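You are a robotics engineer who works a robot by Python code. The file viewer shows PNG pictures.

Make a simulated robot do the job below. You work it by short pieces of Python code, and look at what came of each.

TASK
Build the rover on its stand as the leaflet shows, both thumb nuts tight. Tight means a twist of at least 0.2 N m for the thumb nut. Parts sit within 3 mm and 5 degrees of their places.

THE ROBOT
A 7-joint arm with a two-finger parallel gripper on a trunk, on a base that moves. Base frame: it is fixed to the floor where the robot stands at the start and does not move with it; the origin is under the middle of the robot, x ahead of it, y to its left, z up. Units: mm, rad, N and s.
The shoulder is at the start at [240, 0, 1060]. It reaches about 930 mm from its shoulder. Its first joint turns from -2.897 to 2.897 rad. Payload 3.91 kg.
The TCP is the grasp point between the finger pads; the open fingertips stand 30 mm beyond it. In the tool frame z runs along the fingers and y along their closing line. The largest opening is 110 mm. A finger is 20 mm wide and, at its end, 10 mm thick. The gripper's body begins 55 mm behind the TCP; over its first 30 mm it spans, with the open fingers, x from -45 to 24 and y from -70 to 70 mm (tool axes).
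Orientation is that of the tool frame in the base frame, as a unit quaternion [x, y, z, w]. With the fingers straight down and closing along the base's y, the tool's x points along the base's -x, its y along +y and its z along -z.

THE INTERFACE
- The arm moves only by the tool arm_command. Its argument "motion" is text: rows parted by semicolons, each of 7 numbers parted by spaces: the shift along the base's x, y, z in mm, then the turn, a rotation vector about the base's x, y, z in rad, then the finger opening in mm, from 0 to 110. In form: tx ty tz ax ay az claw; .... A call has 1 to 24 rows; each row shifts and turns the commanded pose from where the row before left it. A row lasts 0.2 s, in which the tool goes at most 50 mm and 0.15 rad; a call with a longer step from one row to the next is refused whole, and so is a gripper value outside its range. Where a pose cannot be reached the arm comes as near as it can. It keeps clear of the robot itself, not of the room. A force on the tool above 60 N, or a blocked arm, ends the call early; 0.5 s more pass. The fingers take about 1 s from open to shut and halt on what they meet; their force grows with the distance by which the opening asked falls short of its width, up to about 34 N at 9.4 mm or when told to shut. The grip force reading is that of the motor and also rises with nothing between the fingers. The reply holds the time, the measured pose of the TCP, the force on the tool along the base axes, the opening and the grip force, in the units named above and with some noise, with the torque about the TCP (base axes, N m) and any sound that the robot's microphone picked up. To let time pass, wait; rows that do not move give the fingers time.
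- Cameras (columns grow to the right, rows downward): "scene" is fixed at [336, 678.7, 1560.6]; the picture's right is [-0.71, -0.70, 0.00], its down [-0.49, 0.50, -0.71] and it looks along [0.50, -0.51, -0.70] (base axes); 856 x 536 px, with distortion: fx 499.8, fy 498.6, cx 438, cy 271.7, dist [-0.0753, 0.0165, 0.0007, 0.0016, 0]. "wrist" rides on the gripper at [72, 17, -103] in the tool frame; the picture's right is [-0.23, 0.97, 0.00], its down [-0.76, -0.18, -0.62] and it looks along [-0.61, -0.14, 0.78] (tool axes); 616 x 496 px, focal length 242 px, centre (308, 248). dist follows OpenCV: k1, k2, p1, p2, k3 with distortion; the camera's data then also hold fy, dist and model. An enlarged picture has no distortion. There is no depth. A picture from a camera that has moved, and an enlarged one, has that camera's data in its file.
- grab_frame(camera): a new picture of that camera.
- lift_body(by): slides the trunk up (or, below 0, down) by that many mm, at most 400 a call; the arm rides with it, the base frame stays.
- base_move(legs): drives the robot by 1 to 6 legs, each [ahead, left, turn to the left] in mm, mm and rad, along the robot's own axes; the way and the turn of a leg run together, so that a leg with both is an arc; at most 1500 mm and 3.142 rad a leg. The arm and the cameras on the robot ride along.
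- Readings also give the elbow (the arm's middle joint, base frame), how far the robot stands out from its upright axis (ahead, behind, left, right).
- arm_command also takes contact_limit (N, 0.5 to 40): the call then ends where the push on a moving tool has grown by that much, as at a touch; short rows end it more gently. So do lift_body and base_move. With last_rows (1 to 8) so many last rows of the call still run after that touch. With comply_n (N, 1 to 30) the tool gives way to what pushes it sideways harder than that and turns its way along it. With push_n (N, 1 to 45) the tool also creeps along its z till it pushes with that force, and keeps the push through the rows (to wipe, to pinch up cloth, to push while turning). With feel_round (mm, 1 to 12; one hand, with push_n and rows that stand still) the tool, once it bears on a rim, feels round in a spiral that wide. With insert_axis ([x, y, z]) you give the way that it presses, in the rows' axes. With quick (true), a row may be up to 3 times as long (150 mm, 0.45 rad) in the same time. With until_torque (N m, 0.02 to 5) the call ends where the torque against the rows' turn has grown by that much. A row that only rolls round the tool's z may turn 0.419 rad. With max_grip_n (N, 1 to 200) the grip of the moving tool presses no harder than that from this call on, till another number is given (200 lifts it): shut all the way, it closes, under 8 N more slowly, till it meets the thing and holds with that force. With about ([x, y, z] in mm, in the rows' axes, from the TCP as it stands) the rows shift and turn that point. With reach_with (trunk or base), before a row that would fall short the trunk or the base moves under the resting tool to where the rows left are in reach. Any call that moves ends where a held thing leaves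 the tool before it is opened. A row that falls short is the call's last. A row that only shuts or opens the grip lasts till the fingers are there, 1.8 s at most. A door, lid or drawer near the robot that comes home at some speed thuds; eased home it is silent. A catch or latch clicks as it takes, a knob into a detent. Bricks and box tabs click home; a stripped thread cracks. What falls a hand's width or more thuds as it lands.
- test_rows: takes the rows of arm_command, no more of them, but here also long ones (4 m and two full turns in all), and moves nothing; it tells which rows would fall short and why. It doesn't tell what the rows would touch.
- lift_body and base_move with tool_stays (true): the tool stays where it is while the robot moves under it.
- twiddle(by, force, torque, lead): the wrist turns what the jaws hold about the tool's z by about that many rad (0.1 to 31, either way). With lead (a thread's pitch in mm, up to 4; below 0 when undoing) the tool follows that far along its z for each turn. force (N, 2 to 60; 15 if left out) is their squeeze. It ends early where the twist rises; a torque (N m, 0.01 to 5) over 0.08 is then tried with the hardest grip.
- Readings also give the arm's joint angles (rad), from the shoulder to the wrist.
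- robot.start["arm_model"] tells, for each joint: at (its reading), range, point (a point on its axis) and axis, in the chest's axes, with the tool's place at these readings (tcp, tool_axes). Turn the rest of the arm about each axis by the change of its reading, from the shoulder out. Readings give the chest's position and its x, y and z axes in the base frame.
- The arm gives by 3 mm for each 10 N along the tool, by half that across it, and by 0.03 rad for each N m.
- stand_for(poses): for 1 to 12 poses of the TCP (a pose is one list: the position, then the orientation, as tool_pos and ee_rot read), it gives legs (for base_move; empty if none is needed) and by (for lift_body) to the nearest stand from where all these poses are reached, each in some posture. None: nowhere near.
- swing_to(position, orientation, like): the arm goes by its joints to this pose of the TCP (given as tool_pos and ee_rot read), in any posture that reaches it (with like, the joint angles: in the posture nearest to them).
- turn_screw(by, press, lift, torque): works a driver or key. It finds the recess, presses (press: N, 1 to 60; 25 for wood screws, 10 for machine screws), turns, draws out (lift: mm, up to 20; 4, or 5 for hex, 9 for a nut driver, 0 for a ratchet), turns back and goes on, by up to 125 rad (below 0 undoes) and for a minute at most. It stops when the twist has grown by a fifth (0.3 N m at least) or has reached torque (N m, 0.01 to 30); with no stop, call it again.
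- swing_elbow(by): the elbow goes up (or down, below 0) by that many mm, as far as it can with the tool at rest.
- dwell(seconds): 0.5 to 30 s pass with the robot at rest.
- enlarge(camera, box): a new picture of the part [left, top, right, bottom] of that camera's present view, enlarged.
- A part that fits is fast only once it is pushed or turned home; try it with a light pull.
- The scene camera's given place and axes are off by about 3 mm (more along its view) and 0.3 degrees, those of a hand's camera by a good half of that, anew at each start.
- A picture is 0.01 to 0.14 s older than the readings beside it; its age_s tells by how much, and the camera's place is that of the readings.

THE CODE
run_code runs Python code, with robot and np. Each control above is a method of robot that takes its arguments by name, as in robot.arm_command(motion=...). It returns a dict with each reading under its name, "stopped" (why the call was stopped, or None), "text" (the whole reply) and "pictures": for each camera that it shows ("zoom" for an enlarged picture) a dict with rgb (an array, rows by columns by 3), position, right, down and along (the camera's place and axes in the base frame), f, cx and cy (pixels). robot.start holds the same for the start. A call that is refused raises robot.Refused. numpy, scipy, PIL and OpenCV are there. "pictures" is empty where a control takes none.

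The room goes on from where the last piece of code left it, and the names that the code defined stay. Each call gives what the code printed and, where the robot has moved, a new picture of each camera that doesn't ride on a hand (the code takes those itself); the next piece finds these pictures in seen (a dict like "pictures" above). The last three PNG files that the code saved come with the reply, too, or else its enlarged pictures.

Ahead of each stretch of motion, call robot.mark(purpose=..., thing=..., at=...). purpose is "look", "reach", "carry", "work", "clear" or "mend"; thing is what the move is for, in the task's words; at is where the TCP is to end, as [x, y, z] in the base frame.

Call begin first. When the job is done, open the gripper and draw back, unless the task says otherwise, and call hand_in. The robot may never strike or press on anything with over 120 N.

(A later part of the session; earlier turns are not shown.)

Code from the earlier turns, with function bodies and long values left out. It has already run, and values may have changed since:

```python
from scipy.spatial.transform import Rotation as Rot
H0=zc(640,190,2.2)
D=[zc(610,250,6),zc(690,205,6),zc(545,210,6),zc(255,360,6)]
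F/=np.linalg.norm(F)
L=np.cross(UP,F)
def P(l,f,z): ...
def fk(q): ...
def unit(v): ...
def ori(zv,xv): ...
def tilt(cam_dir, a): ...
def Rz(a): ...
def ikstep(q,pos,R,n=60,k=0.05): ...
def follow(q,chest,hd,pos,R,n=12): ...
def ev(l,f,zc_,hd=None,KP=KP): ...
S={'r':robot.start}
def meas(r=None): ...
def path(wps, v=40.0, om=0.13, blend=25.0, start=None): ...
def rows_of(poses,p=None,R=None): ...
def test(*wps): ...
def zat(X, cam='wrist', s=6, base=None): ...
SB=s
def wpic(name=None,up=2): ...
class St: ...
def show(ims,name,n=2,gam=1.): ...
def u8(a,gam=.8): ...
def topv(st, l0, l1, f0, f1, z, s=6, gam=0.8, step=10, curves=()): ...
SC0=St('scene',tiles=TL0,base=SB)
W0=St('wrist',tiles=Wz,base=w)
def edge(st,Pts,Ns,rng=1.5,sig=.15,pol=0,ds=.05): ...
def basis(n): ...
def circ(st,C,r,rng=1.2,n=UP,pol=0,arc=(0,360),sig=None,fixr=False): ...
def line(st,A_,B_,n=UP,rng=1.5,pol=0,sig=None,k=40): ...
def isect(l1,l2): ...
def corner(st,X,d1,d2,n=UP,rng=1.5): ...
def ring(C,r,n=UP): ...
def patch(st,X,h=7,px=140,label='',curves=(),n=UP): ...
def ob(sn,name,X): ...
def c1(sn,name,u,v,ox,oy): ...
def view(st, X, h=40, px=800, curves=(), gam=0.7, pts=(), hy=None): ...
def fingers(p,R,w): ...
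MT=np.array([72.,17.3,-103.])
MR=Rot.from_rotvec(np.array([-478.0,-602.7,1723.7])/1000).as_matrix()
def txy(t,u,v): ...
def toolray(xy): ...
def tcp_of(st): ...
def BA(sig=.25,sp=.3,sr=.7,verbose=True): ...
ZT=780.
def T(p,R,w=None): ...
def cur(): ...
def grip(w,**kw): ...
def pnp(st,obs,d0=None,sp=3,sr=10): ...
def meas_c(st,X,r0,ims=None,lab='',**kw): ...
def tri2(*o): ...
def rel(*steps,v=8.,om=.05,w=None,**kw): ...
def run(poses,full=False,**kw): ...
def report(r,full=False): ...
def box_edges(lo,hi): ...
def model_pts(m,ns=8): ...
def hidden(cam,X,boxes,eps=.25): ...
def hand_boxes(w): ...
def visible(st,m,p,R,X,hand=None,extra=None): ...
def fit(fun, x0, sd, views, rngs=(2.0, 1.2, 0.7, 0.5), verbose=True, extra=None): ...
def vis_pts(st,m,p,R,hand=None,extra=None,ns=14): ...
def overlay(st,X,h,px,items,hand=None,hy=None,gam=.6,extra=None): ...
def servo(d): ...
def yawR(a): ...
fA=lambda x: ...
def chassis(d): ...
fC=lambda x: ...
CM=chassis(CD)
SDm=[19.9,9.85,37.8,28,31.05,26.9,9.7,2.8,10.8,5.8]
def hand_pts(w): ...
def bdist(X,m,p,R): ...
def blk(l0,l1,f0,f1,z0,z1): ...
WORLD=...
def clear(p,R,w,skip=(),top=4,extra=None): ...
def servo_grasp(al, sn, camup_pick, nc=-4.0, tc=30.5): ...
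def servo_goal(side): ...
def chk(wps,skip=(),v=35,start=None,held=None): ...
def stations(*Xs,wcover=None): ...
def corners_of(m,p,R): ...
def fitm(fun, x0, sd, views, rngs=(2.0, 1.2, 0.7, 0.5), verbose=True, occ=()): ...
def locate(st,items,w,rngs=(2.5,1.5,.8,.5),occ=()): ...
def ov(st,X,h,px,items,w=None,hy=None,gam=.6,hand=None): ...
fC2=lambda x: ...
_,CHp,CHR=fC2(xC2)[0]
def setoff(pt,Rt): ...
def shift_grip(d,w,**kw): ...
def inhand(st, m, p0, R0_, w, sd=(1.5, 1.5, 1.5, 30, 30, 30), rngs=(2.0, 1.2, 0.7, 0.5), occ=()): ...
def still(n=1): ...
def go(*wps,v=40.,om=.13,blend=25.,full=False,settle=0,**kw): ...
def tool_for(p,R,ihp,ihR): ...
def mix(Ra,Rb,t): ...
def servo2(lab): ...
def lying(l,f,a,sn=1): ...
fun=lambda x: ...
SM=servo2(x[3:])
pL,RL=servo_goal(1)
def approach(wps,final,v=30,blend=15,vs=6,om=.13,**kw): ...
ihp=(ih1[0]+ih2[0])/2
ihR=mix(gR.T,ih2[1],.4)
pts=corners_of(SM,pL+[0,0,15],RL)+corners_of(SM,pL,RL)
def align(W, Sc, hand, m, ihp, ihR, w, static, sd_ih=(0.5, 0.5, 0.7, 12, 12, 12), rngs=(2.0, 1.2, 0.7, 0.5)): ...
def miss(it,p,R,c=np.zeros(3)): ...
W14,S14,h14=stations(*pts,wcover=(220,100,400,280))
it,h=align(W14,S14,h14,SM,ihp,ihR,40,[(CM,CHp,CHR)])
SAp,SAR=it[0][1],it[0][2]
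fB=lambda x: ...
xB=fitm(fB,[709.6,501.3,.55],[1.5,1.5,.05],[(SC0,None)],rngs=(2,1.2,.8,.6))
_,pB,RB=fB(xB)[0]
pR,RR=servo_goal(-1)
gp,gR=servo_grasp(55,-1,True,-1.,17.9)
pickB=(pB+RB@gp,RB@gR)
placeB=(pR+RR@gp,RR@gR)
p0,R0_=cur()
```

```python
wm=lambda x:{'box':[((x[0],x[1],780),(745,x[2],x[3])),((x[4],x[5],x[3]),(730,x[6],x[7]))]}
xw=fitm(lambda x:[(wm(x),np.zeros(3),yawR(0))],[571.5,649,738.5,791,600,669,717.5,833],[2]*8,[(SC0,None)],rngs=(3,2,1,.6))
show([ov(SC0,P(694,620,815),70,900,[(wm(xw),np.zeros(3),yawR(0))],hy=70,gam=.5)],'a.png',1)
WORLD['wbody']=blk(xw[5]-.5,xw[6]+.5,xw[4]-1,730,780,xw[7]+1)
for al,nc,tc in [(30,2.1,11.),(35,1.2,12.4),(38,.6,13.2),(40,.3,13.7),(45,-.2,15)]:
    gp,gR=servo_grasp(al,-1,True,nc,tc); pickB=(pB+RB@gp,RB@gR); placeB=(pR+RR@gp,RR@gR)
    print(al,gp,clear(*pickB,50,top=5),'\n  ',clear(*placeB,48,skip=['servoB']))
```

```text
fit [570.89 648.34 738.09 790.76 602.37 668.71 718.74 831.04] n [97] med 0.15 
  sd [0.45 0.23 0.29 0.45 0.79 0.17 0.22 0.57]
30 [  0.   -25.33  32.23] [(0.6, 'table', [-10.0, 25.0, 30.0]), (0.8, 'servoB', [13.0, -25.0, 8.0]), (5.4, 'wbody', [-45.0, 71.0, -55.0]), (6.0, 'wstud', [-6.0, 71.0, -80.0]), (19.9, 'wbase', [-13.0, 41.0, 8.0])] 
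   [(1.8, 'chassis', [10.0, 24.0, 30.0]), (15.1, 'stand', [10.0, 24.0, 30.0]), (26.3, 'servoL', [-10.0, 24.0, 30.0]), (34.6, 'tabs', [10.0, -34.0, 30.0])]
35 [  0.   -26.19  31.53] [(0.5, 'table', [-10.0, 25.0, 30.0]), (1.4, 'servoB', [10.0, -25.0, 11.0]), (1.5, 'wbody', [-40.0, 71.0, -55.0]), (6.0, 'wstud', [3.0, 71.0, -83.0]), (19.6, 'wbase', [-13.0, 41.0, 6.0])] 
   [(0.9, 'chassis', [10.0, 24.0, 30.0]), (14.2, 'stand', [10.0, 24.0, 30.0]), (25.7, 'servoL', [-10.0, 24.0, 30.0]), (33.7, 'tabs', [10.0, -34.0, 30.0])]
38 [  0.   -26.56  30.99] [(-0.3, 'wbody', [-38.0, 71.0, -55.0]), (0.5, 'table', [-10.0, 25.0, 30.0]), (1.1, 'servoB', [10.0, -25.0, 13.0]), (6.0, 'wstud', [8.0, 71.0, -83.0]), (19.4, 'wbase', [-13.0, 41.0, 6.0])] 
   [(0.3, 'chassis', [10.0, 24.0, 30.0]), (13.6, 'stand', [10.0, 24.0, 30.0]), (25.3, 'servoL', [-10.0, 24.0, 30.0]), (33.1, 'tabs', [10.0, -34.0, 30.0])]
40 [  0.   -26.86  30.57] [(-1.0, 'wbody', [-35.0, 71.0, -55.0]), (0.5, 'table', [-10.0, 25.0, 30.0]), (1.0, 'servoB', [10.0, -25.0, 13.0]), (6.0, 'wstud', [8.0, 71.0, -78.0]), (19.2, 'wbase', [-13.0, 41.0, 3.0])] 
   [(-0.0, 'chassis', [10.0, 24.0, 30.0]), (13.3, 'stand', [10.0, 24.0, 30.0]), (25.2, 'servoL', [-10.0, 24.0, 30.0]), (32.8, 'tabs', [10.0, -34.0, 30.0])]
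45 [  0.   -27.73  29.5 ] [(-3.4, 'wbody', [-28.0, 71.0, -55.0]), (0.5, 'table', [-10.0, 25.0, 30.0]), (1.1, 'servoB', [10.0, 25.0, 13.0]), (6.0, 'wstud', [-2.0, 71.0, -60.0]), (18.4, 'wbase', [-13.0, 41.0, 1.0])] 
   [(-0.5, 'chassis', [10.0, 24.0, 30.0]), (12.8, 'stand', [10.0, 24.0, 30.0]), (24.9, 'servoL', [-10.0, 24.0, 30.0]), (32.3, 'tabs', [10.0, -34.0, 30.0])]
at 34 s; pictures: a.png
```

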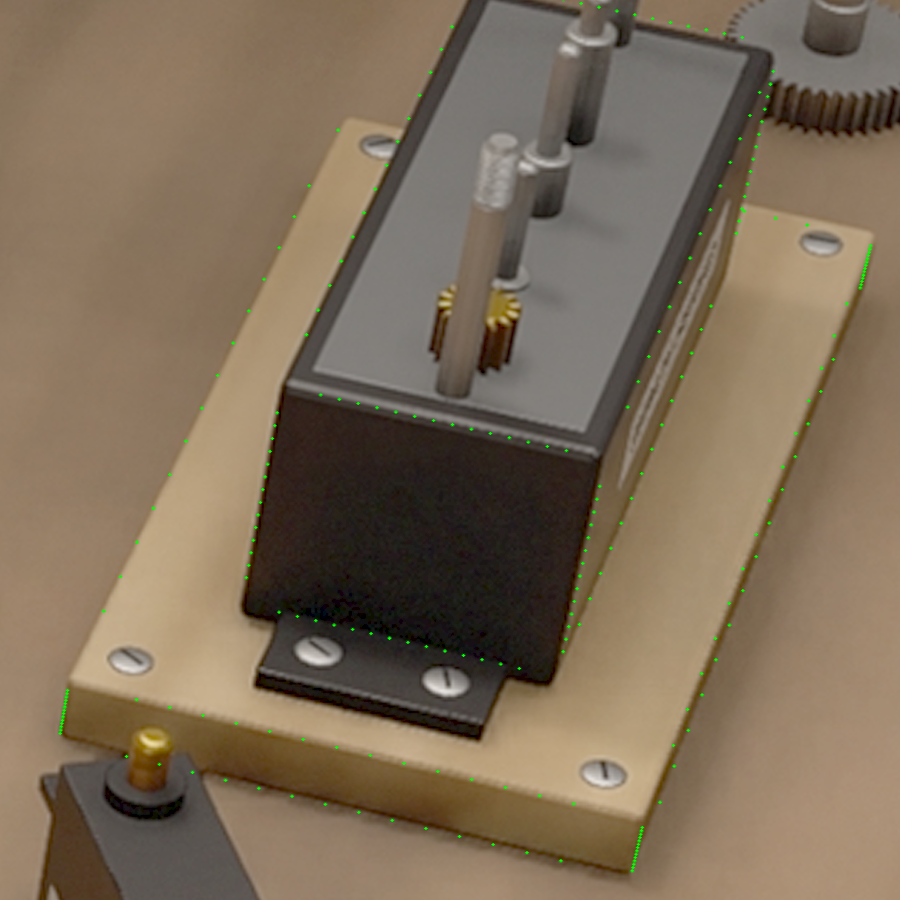

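```python
pt,Rt,_=h
Sh=St('scene',base=SB).around([pt+Rt@np.array(v) for v in [(-70,80,0),(-70,-80,-150),(100,80,-150),(100,-80,-150),(0,0,30),(-70,80,-150),(0,0,-250)]])
HM={'box':[((-24,-70,-70),(24,70,-52)),((-24,-62,-105),(24,62,-70)),((-47,-32,-115),(-24,32,-60))]}
im1=ov(Sh,pt+Rt@[0,0,-80],100,850,[(HM,pt,Rt)],hy=110)
St0=St('scene',tiles=[H0,D[0],D[1],D[2]],base=SB); p_,R_=tcp_of(W0)
im2=ov(St0,p_+R_@[0,0,-80],100,850,[(HM,p_,R_)],hy=110)
show([im1,im2],'a.png')
```

```text
at 34 s; pictures: a.png
```

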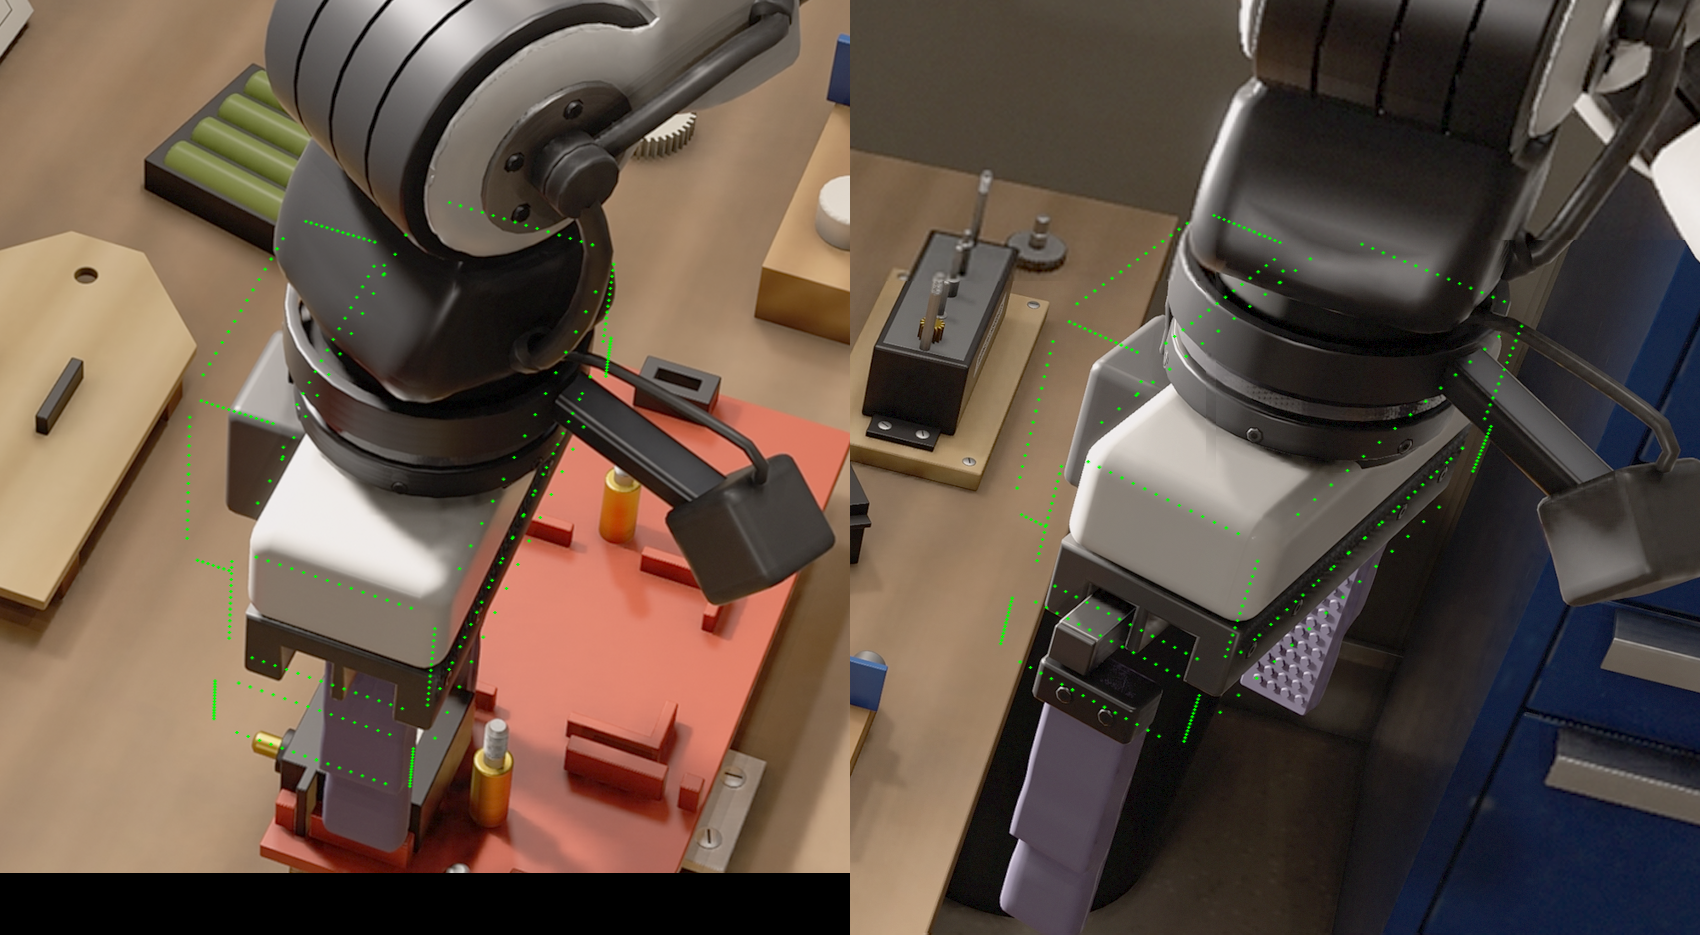

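```python
hm=lambda x:{'box':[((x[0],-x[2],x[4]),(x[1],x[2],x[3]))]}
for uv in [(160,748),(1112,628),(245,625),(1000,505)]:
    xy=np.array([(uv[0]/2-308)/241.9,(uv[1]/2-248)/241.9]); p,d=toolray(xy); print(uv,p+d*(23-p[0])/d[0])
x=fitm(lambda x:[(hm(x),pt,Rt)],[-23,23,58,-54,-71],[2,2,3,2,2],[(Sh,None)],rngs=(3,2,1))
HM={'box':hm(x)['box']+[((-45,-25,-105),(-24,25,-62))]}
show([ov(Sh,pt+Rt@[0,0,-80],80,850,[(HM,pt,Rt)],hy=80),ov(St0,p_+R_@[0,0,-80],80,850,[(HM,p_,R_)],hy=80)],'a.png')
```

```text
(160, 748) [ 23.   -55.06 -74.74]
(1112, 628) [ 23.    54.79 -75.02]
(245, 625) [ 23.   -55.64 -55.53]
(1000, 505) [ 23.    55.47 -56.46]
fit [-21.63  22.69  57.59 -54.36 -71.98] n [34] med 0.09 
  sd [0.4  0.22 0.64 1.04 0.82]
at 34 s; pictures: a.png
```

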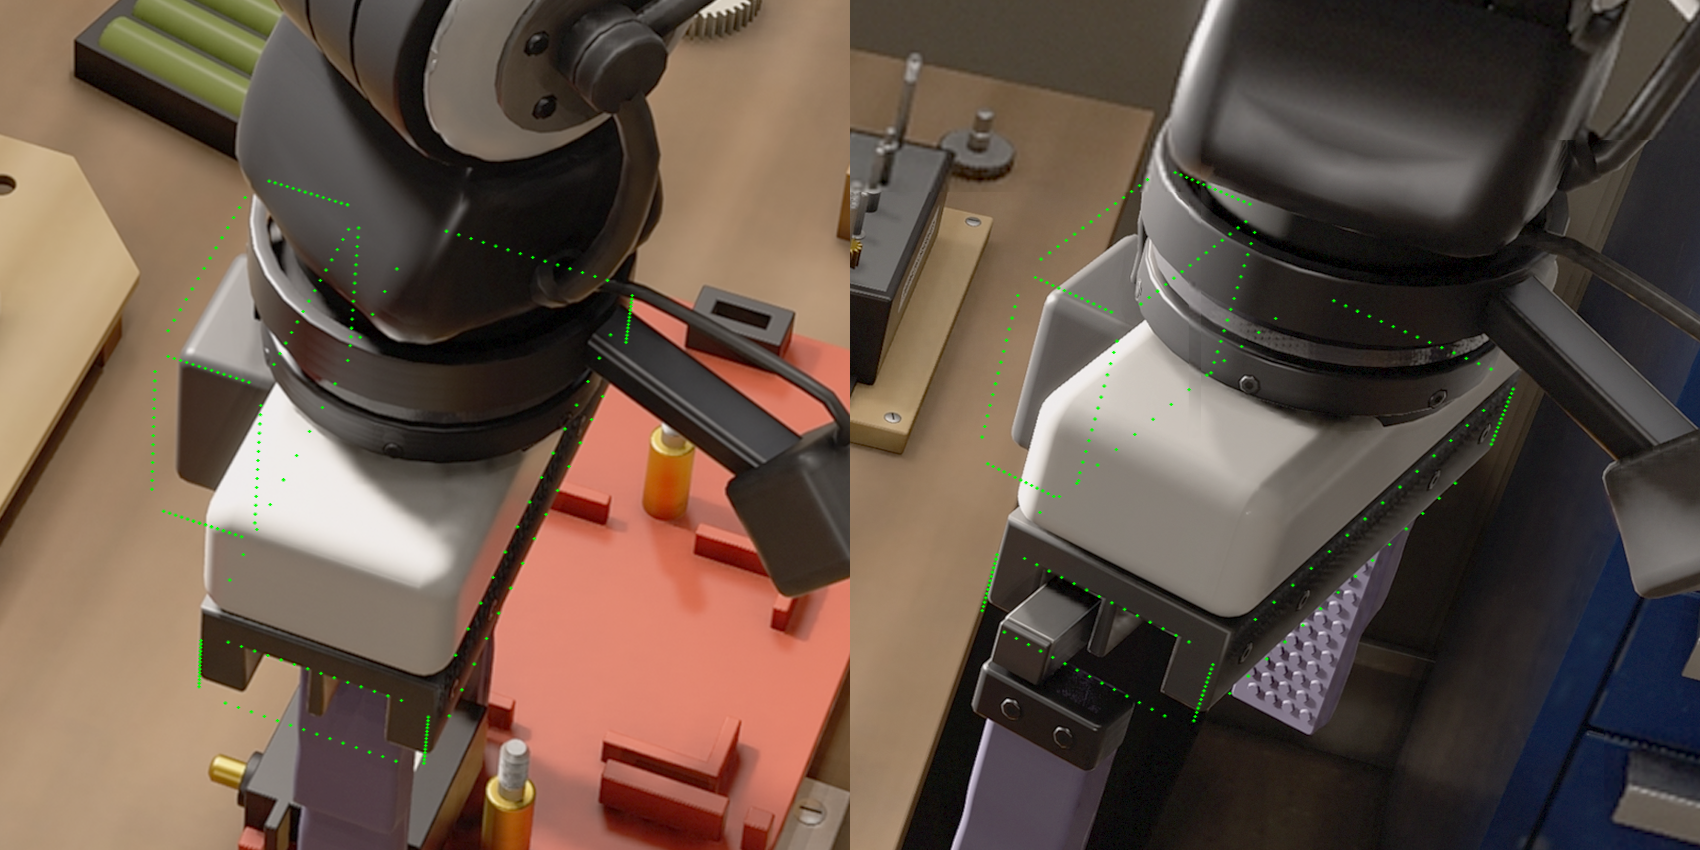

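```python
def hand_boxes(w):
    return [((-10.3,w/2,-50),(10.3,w/2+10,30.3)),((-10.3,-w/2-10,-50),(10.3,-w/2,30.3)),((-12,w/2,-55),(12,w/2+15,8)),((-12,-w/2-15,-55),(12,-w/2,8)),
      ((-24,-56.5,-110),(24,56.5,-54.5)),((-46,-25,-110),(-24,25,-58)),((-15,w/2,-66),(15,w/2+16,-44)),((-15,-w/2-16,-66),(15,-w/2,-44)),((-39,-39,-140),(39,39,-110)),((-48,-48,-250),(48,48,-140))]
_hp={}
def hand_pts(w):
    w=round(w)
    if w in _hp: return _hp[w]
    out=[]
    for lo,hi in hand_boxes(w):
        g=np.stack(np.meshgrid(*[np.linspace(lo[i],hi[i],int((hi[i]-lo[i])/3)+2) for i in range(3)]),-1).reshape(-1,3)
        out.append(g[((g<=np.array(lo)+1e-6)|(g>=np.array(hi)-1e-6)).any(1)])
    c=np.stack(np.meshgrid(*[np.linspace(-1,1,9)]*3),-1).reshape(-1,3)*[17,17,15]+[0,0,-15]
    out.append(MT+c@MR.T); _hp[w]=np.vstack(out); return _hp[w]
for al,nc,tc in [(45,.3,15.8),(50,-.1,17.2),(55,-.6,18.2)]:
    gp,gR=servo_grasp(al,-1,True,nc,tc); pickB=(pB+RB@gp,RB@gR); placeB=(pR+RR@gp,RR@gR)
    print(al,gp,clear(*pickB,60,top=5),clear(*pickB,42,top=2),'\n  ',clear(*placeB,48,skip=['servoB']))
gp,gR=servo_grasp(50,-1,True,-.1,17.2); pickB=(pB+RB@gp,RB@gR); placeB=(pR+RR@gp,RR@gR)
p0,R0_=cur()
pre=pickB[0]-25*pickB[1][:,2]*0+[0,0,14]
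wpB=[T(p0+[0,0,50],R0_,50),T(P(700,200,915),mix(R0_,pickB[1],.45),55),T(P(685,440,900),mix(R0_,pickB[1],.92),62),T(pickB[0]+[0,0,55]-15*F,pickB[1],62),T(pickB[0]+[0,0,30],pickB[1],62)]
chk(wpB,start=(S['cp'],S['cR'],50),skip=['chassis','servoL']); chk(wpB[1:],start=wpB[0]); test(*wpB,T(*pickB,62))
```

```text
45 [  0.   -28.23  30.3 ] [(1.6, 'table', [-10.0, 30.0, 30.0]), (3.4, 'servoB', [10.0, -30.0, 15.0]), (9.2, 'wbody', [-24.0, 56.0, -57.0]), (16.2, 'wbase', [-12.0, 45.0, 2.0]), (20.5, 'wstud', [24.0, 56.0, -84.0])] [(1.1, 'servoB', [4.0, -21.0, 27.0]), (1.6, 'table', [-10.0, 21.0, 30.0])] 
   [(0.3, 'chassis', [10.0, 24.0, 30.0]), (13.6, 'stand', [10.0, 24.0, 30.0]), (26.0, 'servoL', [-10.0, 24.0, 30.0]), (33.1, 'tabs', [10.0, -34.0, 30.0])]
50 [  0.   -28.99  29.21] [(1.8, 'table', [-10.0, 30.0, 30.0]), (3.3, 'servoB', [10.0, -30.0, 15.0]), (8.9, 'wbody', [-21.0, 56.0, -57.0]), (15.4, 'wbase', [-12.0, 45.0, -1.0]), (20.5, 'wstud', [24.0, 56.0, -75.0])] [(1.1, 'servoB', [10.0, 26.0, 15.0]), (1.8, 'table', [-10.0, 21.0, 30.0])] 
   [(-0.1, 'chassis', [10.0, 24.0, 30.0]), (13.2, 'stand', [10.0, 24.0, 30.0]), (26.1, 'servoL', [-10.0, 24.0, 30.0]), (32.7, 'tabs', [10.0, -34.0, 30.0])]
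55 [  0.   -29.42  27.63] [(1.8, 'table', [-10.0, 30.0, 30.0]), (3.4, 'servoB', [10.0, -30.0, 15.0]), (8.9, 'wbody', [-18.0, 56.0, -57.0]), (14.2, 'wbase', [-12.0, 45.0, -3.0]), (20.5, 'wstud', [10.0, 56.0, -57.0])] [(1.1, 'servoB', [10.0, 21.0, 24.0]), (1.8, 'table', [-10.0, 21.0, 30.0])] 
   [(-0.5, 'chassis', [10.0, 24.0, 30.0]), (12.8, 'stand', [10.0, 24.0, 30.0]), (26.0, 'servoL', [-10.0, 24.0, 30.0]), (32.3, 'tabs', [10.0, -34.0, 30.0])]
min clearance (4.9, 'servoB', [-10.0, 31.0, 30.0], [684.0, 516.0, 841.0])
min clearance (4.9, 'servoB', [-10.0, 31.0, 30.0], [684.0, 516.0, 841.0])
every row is in reach
at 34 s; pictures: scene
```

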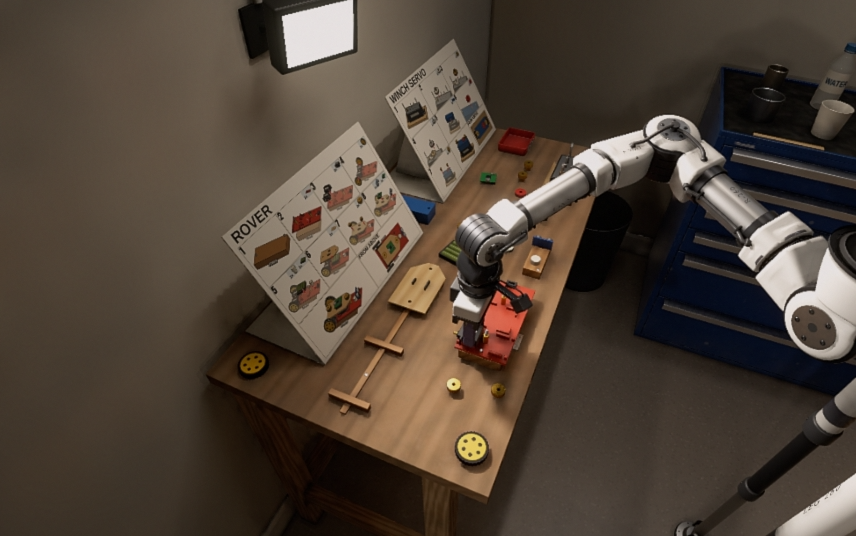

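```python
gp,gR=servo_grasp(55,-1,True,-.6,18.2); pickB=(pB+RB@gp,RB@gR); placeB=(pR+RR@gp,RR@gR)
robot.mark(purpose='clear',thing='servo',at=list(p0+[0,0,50]))
grip(48)
S['off']=P(.4,0,-1.5); S['roff']=np.array([1.5,-1,0])/1000
p0,R0_=cur()
wpB=[T(p0+[0,0,50],R0_,48),T(P(700,200,915),mix(R0_,pickB[1],.45),55),T(P(685,440,900),mix(R0_,pickB[1],.92),64),T(pickB[0]+[0,0,65]-10*F,pickB[1],64),T(pickB[0]+[0,0,52],pickB[1],64)]
chk(wpB[1:],start=wpB[0])
robot.mark(purpose='reach',thing='servo',at=list(pickB[0]))
a=path(wpB+[T(pickB[0]+[0,0,36],pickB[1],64)],v=38,blend=15); print(len(a)); run(a)
W15,S15,h15=stations(*corners_of(SM,pB,RB),pB+[0,0,60],wcover=(150,40,470,290)); wpic('w.png')
S15.shoot(SAp)
pt,Rt=locate(W15,[(SM,pB,RB)],64,rngs=(4,2.5,1.5,.8,.5)); print('in servo frame',RB.T@(pt-pB),'want',gp)
show([ov(W15,pB+[0,0,28],45,800,[(SM,pB,RB)],64,hy=40),view(S15,pB+[0,0,45],55,800,fingers(pt,Rt,64),hy=49),ov(S15,SAp+15*L,50,800,[(SM,SAp,SAR),(CM,CHp,CHR)],hy=35)],'a.png')
```

```text
t 34.5 lf [726.84  51.08 848.8 ] err lf [ 1.35  0.86 -1.6 ] rerr [ 4.98 -2.62  0.34] 
 F(lf) [0.08 0.35 0.4 ] T [0.03 0.   0.03] w 48.5 g 0.0 q [0.438, 1.761, -1.747, 1.801, -1.431, 1.36, -2.175] 
  {'mean force': [-0.19, -0.05, 0.03]} 
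min clearance (19.9, 'servoB', [-10.0, 32.0, 30.0], [684.0, 500.0, 874.0])
25
t 39.9 lf [683.73 513.67 855.5 ] err lf [ 0.23 -0.87 -1.3 ] rerr [-4.85 -0.37  2.36] 
 F(lf) [-1.38 -0.32 -0.4 ] T [-0.02 -0.05 -0.03] w 63.0 g 0.1 q [1.321, 1.426, -1.627, 1.328, -0.822, 0.977, -1.22] 
  {} 
t 40.5 lf [684.48 514.49 846.8 ] err lf [ 0.99 -1.07  1.67] rerr [-3.26  0.41  3.19] 
 F(lf) [-0.2   0.24  0.7 ] T [-0.02 -0.04  0.01] w 63.0 g 0.0 q [1.318, 1.408, -1.632, 1.314, -0.827, 0.977, -1.236] 
  {} 
cam tcp - cmd [ 0.21 -1.62  1.85] [-2.22 -0.86  4.02]
fit [-0.75  1.42  0.98 -0.64 -0.18 -0.68] n [228] med 0.08 
  sd [0.4  0.4  0.5  2.24 2.25 2.14]
true tcp [682.22 513.48 845.79] - cmd [-1.28 -2.08  0.67] [-2.58 -0.51  4.83]
in servo frame [ -2.64 -29.79  65.79] want [  0.   -29.42  27.63]
at 41 s; pictures: scene, w.png, a.png
```

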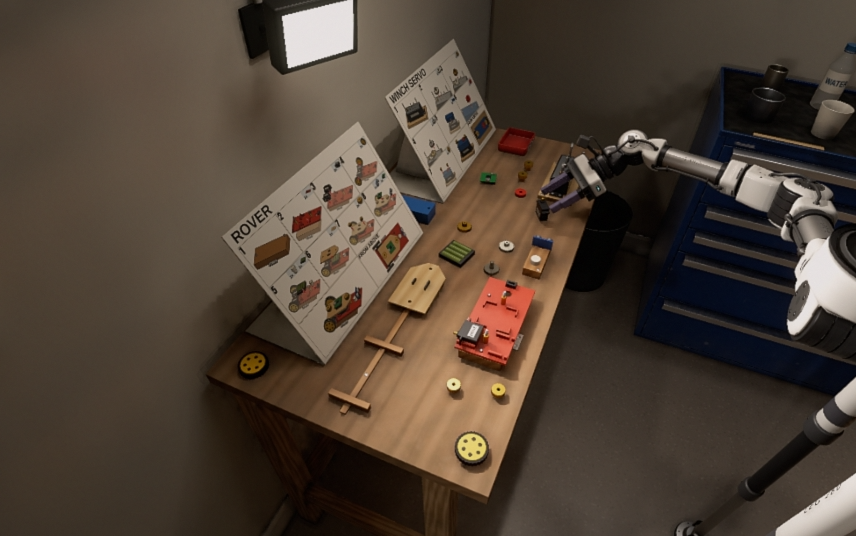

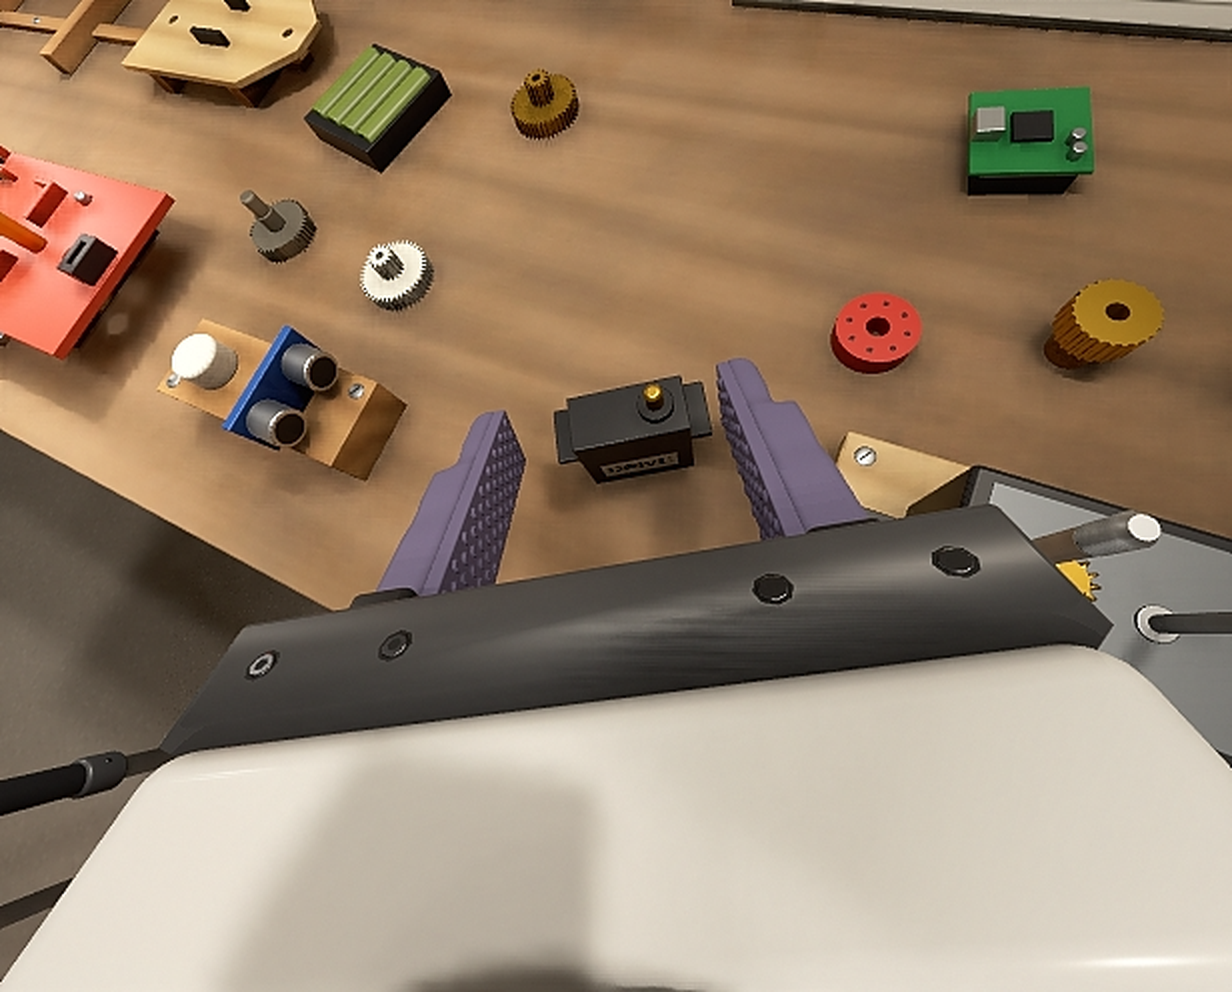

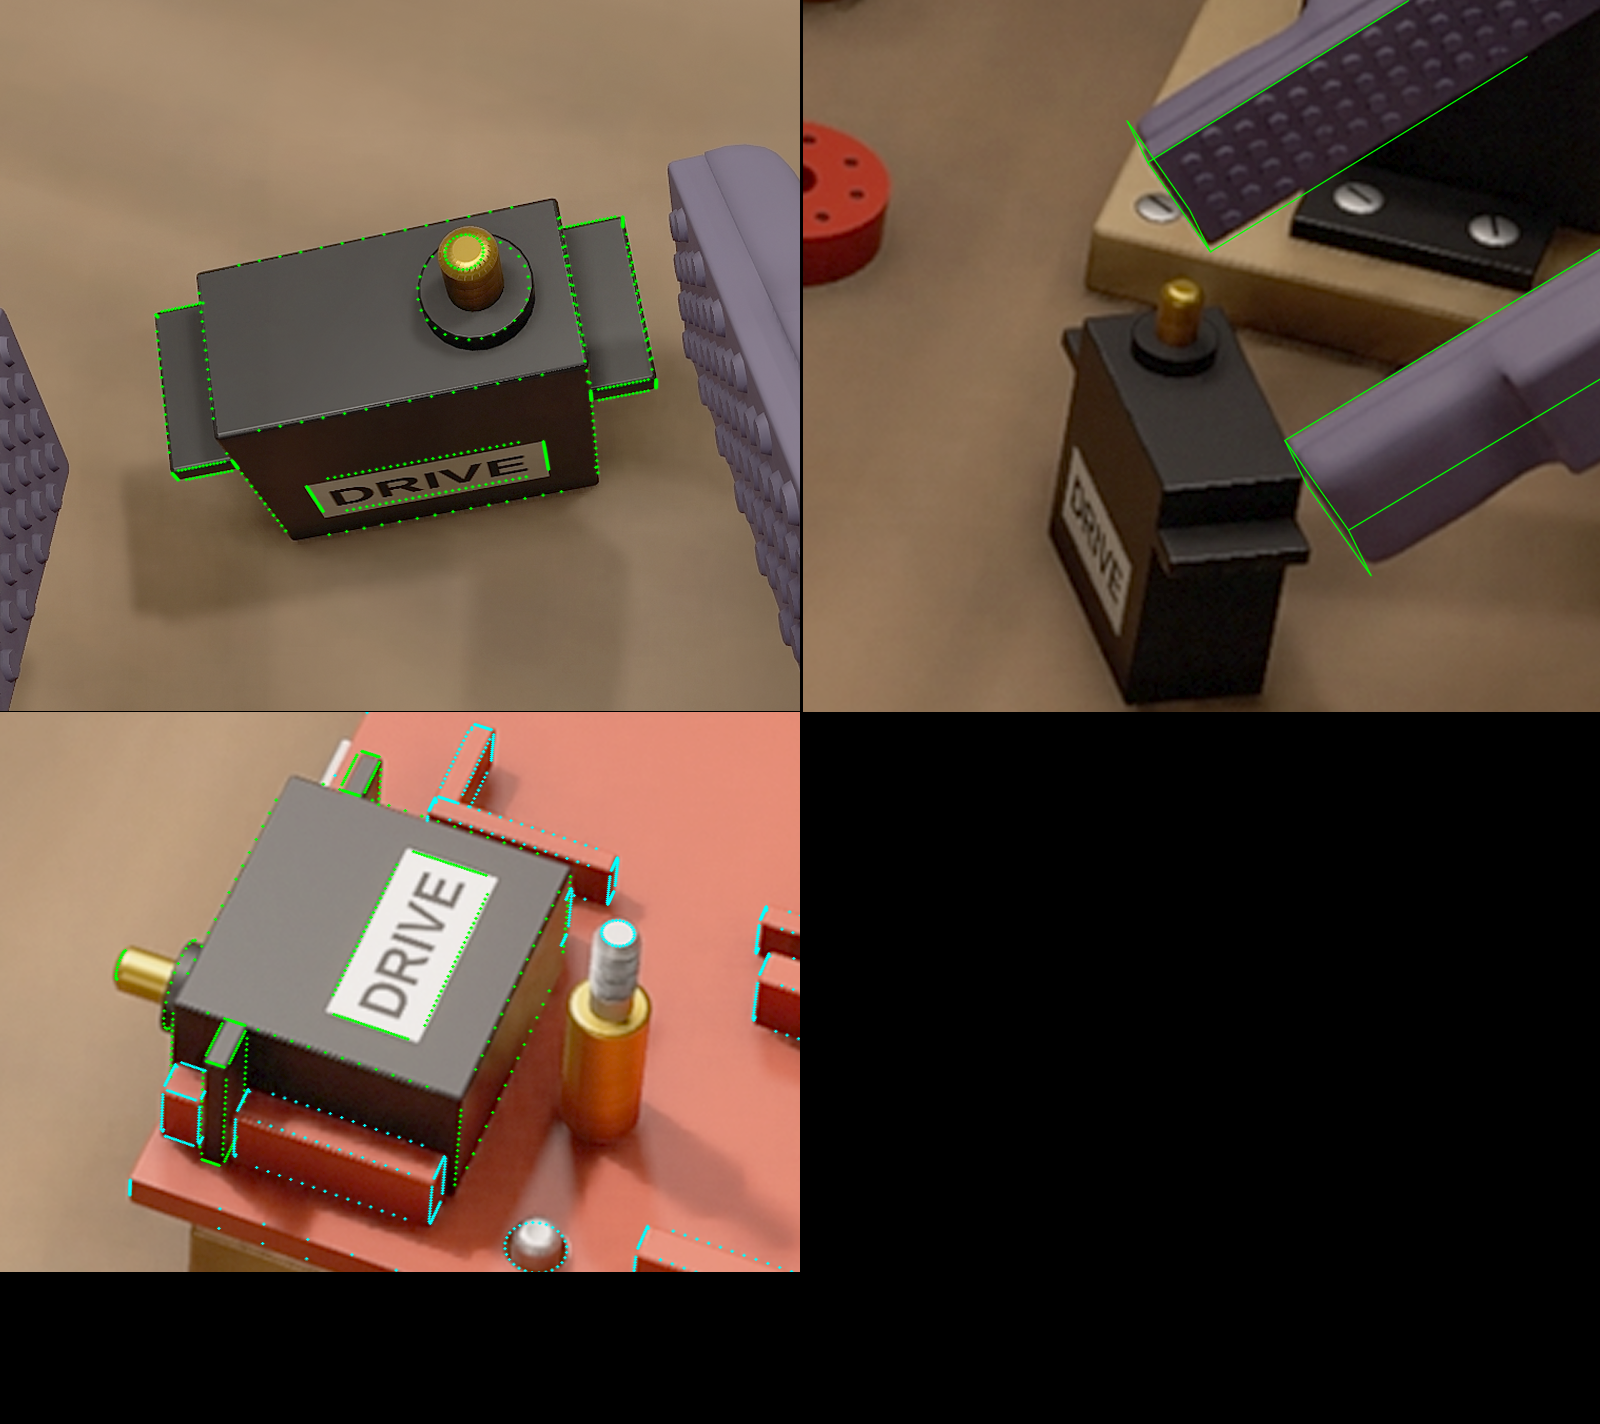

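```python
W15.cover(470,30,600,190); W15.cover(0,0,300,245)
S['off']=P(-1.0,-1.3,-1.0); S['roff']=np.array([-2.6,-.5,4])/1000
go(T(pickB[0]+[0,0,20],pickB[1],62),T(pickB[0]+[0,0,3],pickB[1],62),v=8,om=.05,blend=3)
W16,S16,h16=stations(*corners_of(SM,pB,RB),pB+[0,0,50])
def fing_model(w):
    seg=[]
    for sg in (1,-1):
        y=sg*(w/2+1.1); seg+=[((9.6,y,30),(-9.6,y,30)),((9.6,y,30),(10.,y,12)),((-9.6,y,30),(-10.,y,12))]
    return {'seg':seg}
pt,Rt=locate(W16,[(SM,pB,RB)],62); print('in servo frame',RB.T@(pt-pB),'want',gp)
show([ov(W16,pB+[0,0,22],45,800,[(SM,pB,RB)],62,hy=40),view(S16,pB+[0,0,20],45,800,fingers(pt,Rt,62),hy=40)],'a.png')
```

```text
t 42.2 lf [686.35 517.15 810.2 ] err lf [ 1.46  0.28 -1.43] rerr [-5.26  1.   -1.2 ] 
 F(lf) [ 0.35 -0.08 -0.5 ] T [-0.02 -0.02  0.  ] w 62.2 g 0.0 q [1.302, 1.351, -1.649, 1.271, -0.846, 0.962, -1.281] 
  {} 
cam tcp - cmd [ 0.58 -0.74 -2.74] [-5.49  2.15  0.67]
fit [-1.35  1.25  0.27 -0.09 -0.7  -0.53] n [246] med 0.11 
  sd [0.33 0.34 0.41 2.31 2.27 2.17]
true tcp [683.82 515.16 808.56] - cmd [-1.08 -1.7  -3.07] [-5.08  2.49  1.37]
in servo frame [ -0.38 -29.28  28.56] want [  0.   -29.42  27.63]
at 42 s; pictures: scene, a.png
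```

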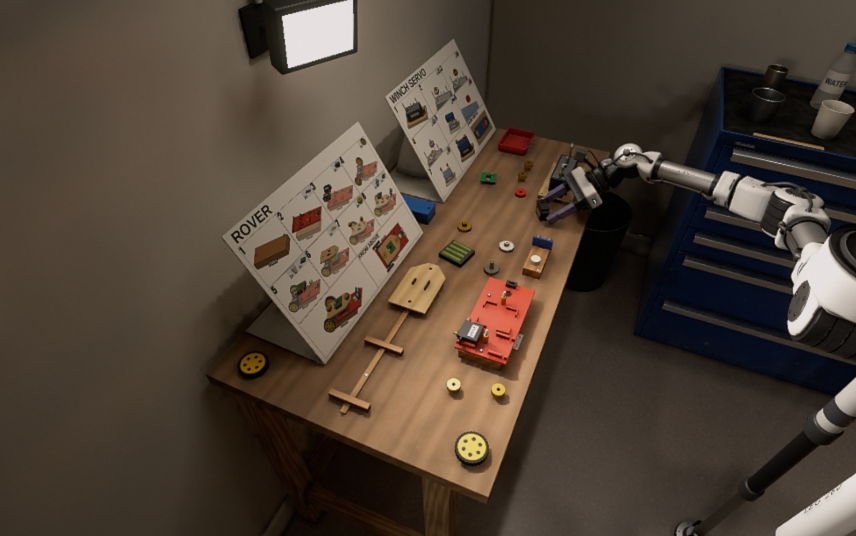

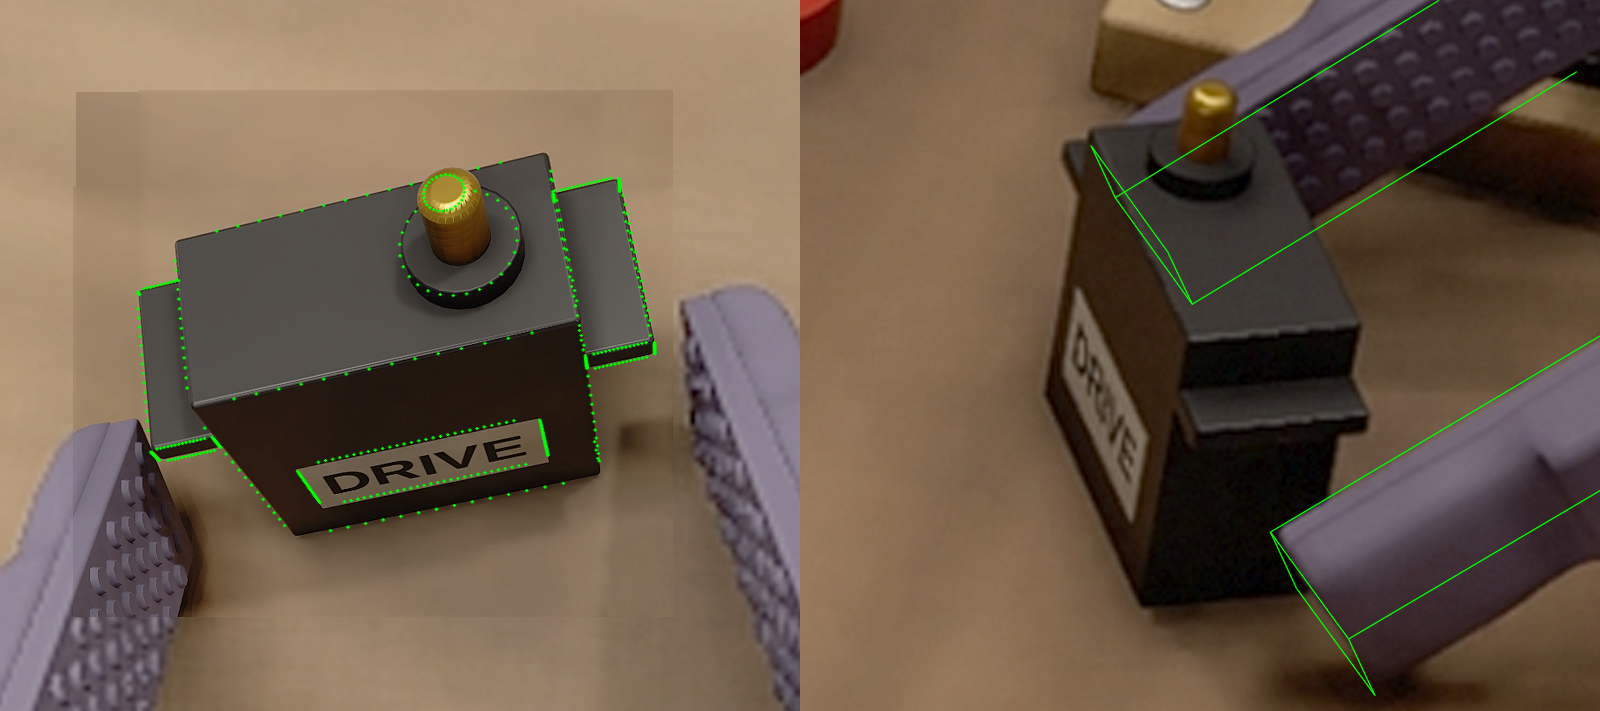

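```python
shift_grip(RB@np.array([.3,0,-1.0]),0,max_grip_n=16)
W17=St('wrist').around(corners_of(SM,pB,RB)+[pB+[0,0,50]],m=18)
ih1=inhand(W17,SM,-gR.T@gp,gR.T,40)
print('width',S['r']['width'])
if 37<S['r']['width']<41:
    robot.mark(purpose='carry',thing='servo',at=list(placeB[0]))
    rel([0,0,7],v=7,settle=3)
    W18=St('wrist').around(corners_of(SM,pB+[0,0,6],RB)+[pB+[0,0,56]],m=18)
    ih2=inhand(W18,SM,*ih1,40)
    ims=[]
    for st,ih in ((W17,ih1),(W18,ih2)):
        pt,Rt=tcp_of(st); ims.append(ov(st,pt+Rt@[10,0,22],40,800,[(SM,pt+Rt@ih1[0],Rt@ih1[1])],40,hy=36))
    show(ims,'a.png')
```

```text
t 44.8 lf [684.68 517.04 808.2 ] err lf [-0.37 -0.08 -2.43] rerr [-5.26  1.   -1.2 ] 
 F(lf) [ 0.38  0.68 -0.9 ] T [ 0.01 -0.03  0.03] w 38.7 g 16.1 q [1.302, 1.351, -1.651, 1.269, -0.848, 0.962, -1.283] 
  {} 
fit [ -0.36  -0.01  -0.22   2.47 -13.9    0.48] n [227] med 0.06 
  sd [0.25 0.24 0.4  9.22 7.19 4.52]
width 38.7
t 45.9 lf [687.08 517.21 815.4 ] err lf [ 2.03  0.09 -2.23] rerr [-5.26  1.   -1.2 ] 
 F(lf) [-0.79  0.66 -0.2 ] T [ 0.   -0.01 -0.02] w 39.0 g 17.2 q [1.304, 1.361, -1.646, 1.279, -0.846, 0.963, -1.271] 
  {'mean force': [-0.31, 0.26, -0.35]} 
fit [-0.04 -0.01  0.02 -0.03 -0.94 -0.09] n [236] med 0.06 
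  sd [0.25 0.23 0.39 8.69 7.19 4.33]
at 46 s; pictures: scene, a.png
```

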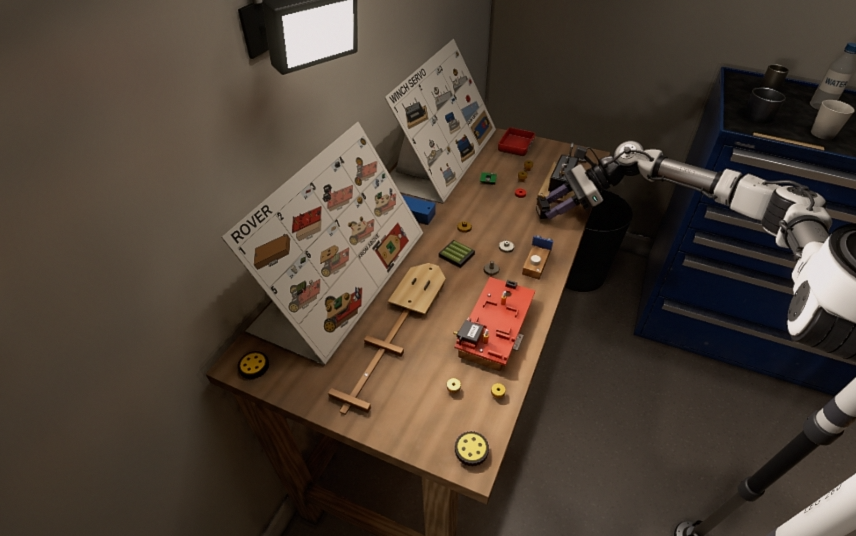

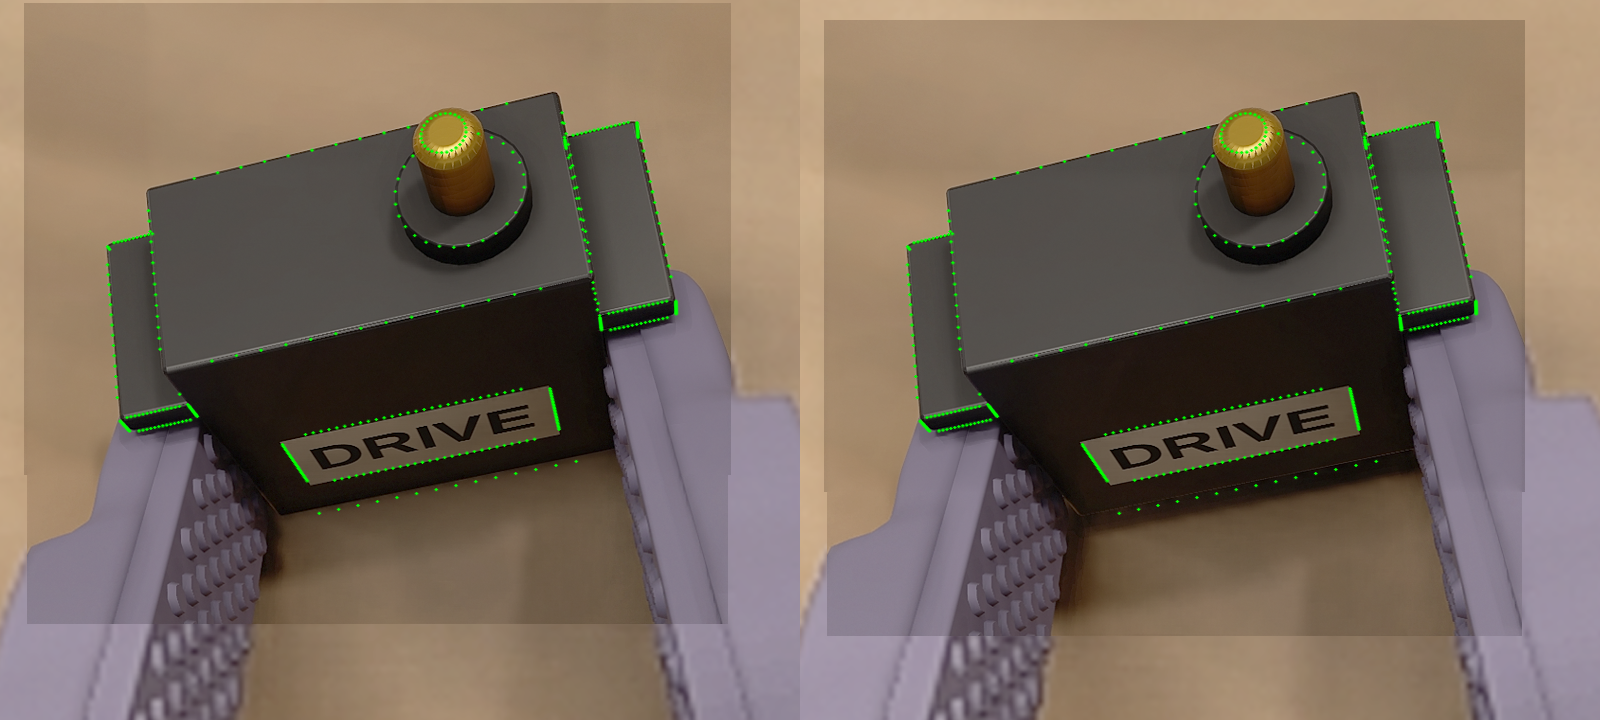

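```python
def servo3(x):
    d=list(SDm); d[6]=x[4]; d[7]=x[5]; d[8]=x[6]; d[9]=x[7]; m=servo(d); a,t0,t1,yy=x[:4]; m['seg']=[]
    for y in (yy,-yy): m['seg']+=[((-a,y,t0),(a,y,t0)),((-a,y,t1),(a,y,t1)),((a,y,t0),(a,y,t1)),((-a,y,t0),(-a,y,t1))]
    return m
def fun(x):
    o=[]; W15.d=x[8:14].copy(); W16.d=x[14:20].copy(); return [(servo3(x[:8]),pB,RB)]
x=fitm(fun,[14.03,8.05,20.1,10.2,9.9,2.8,10.8,5.9]+list(W15.d)+list(W16.d),[.1,.1,.1,.4,.3,.3,.3,.2]+[1,1,1,2,2,2]*2,[(W15,(0,0,63)),(W16,(0,0,62))],rngs=(.8,.6,.4))
SM=servo3(x[:8]); SM['_X']=model_pts(SM)[0]; SX=x[4]
ih2=inhand(W18,SM,-gR.T@gp,gR.T,40,sd=(1.5,1.5,1.5,10,10,10))
del WORLD['servoB']
ihp,ihR=ih2; pl=tool_for(pR,RR,ihp,ihR)
S['off']=P(.6,0,-2.); S['roff']=np.array([0,0,0])/1000
p0,R0_=cur()
wp=[T(p0+[0,0,50]-15*F,R0_,0),T(P(705,420,895),mix(R0_,pl[1],.15),0),T(P(695,170,910),mix(R0_,pl[1],.8),0),T(pl[0]+[0,0,50]-4*L,pl[1],0),T(pl[0]+[0,0,28],pl[1],0)]
chk([(a,b,40) for a,b,c in wp],start=(S['cp'],S['cR'],40)); test(*wp,T(*pl,0))
print(len(path(wp,30,.12,15)))
```

```text
fit [14.03  8.05 20.1  10.37 10.01  2.92 10.66  5.8  -0.72  1.47  1.06 -0.59 -0.13 -0.76 -1.37  1.44 -0.12 -0.1  -0.7  -0.64] n [232, 259] med 0.04 
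  sd [0.07 0.1  0.1  0.11 0.11 0.21 0.21 0.09 0.33 0.32 0.46 1.82 1.84 1.77 0.27 0.28 0.37 1.86 1.86 1.79]
fit [-0.15 -0.01  0.43  1.18  0.23 -0.04] n [267] med 0.04 
  sd [0.22 0.17 0.33 6.26 5.23 3.73]
min clearance (8.3, 'wbody', [-24.0, 56.0, -54.0], [685.0, 515.0, 823.0])
every row is in reach
27
at 46 s; pictures: scene
```

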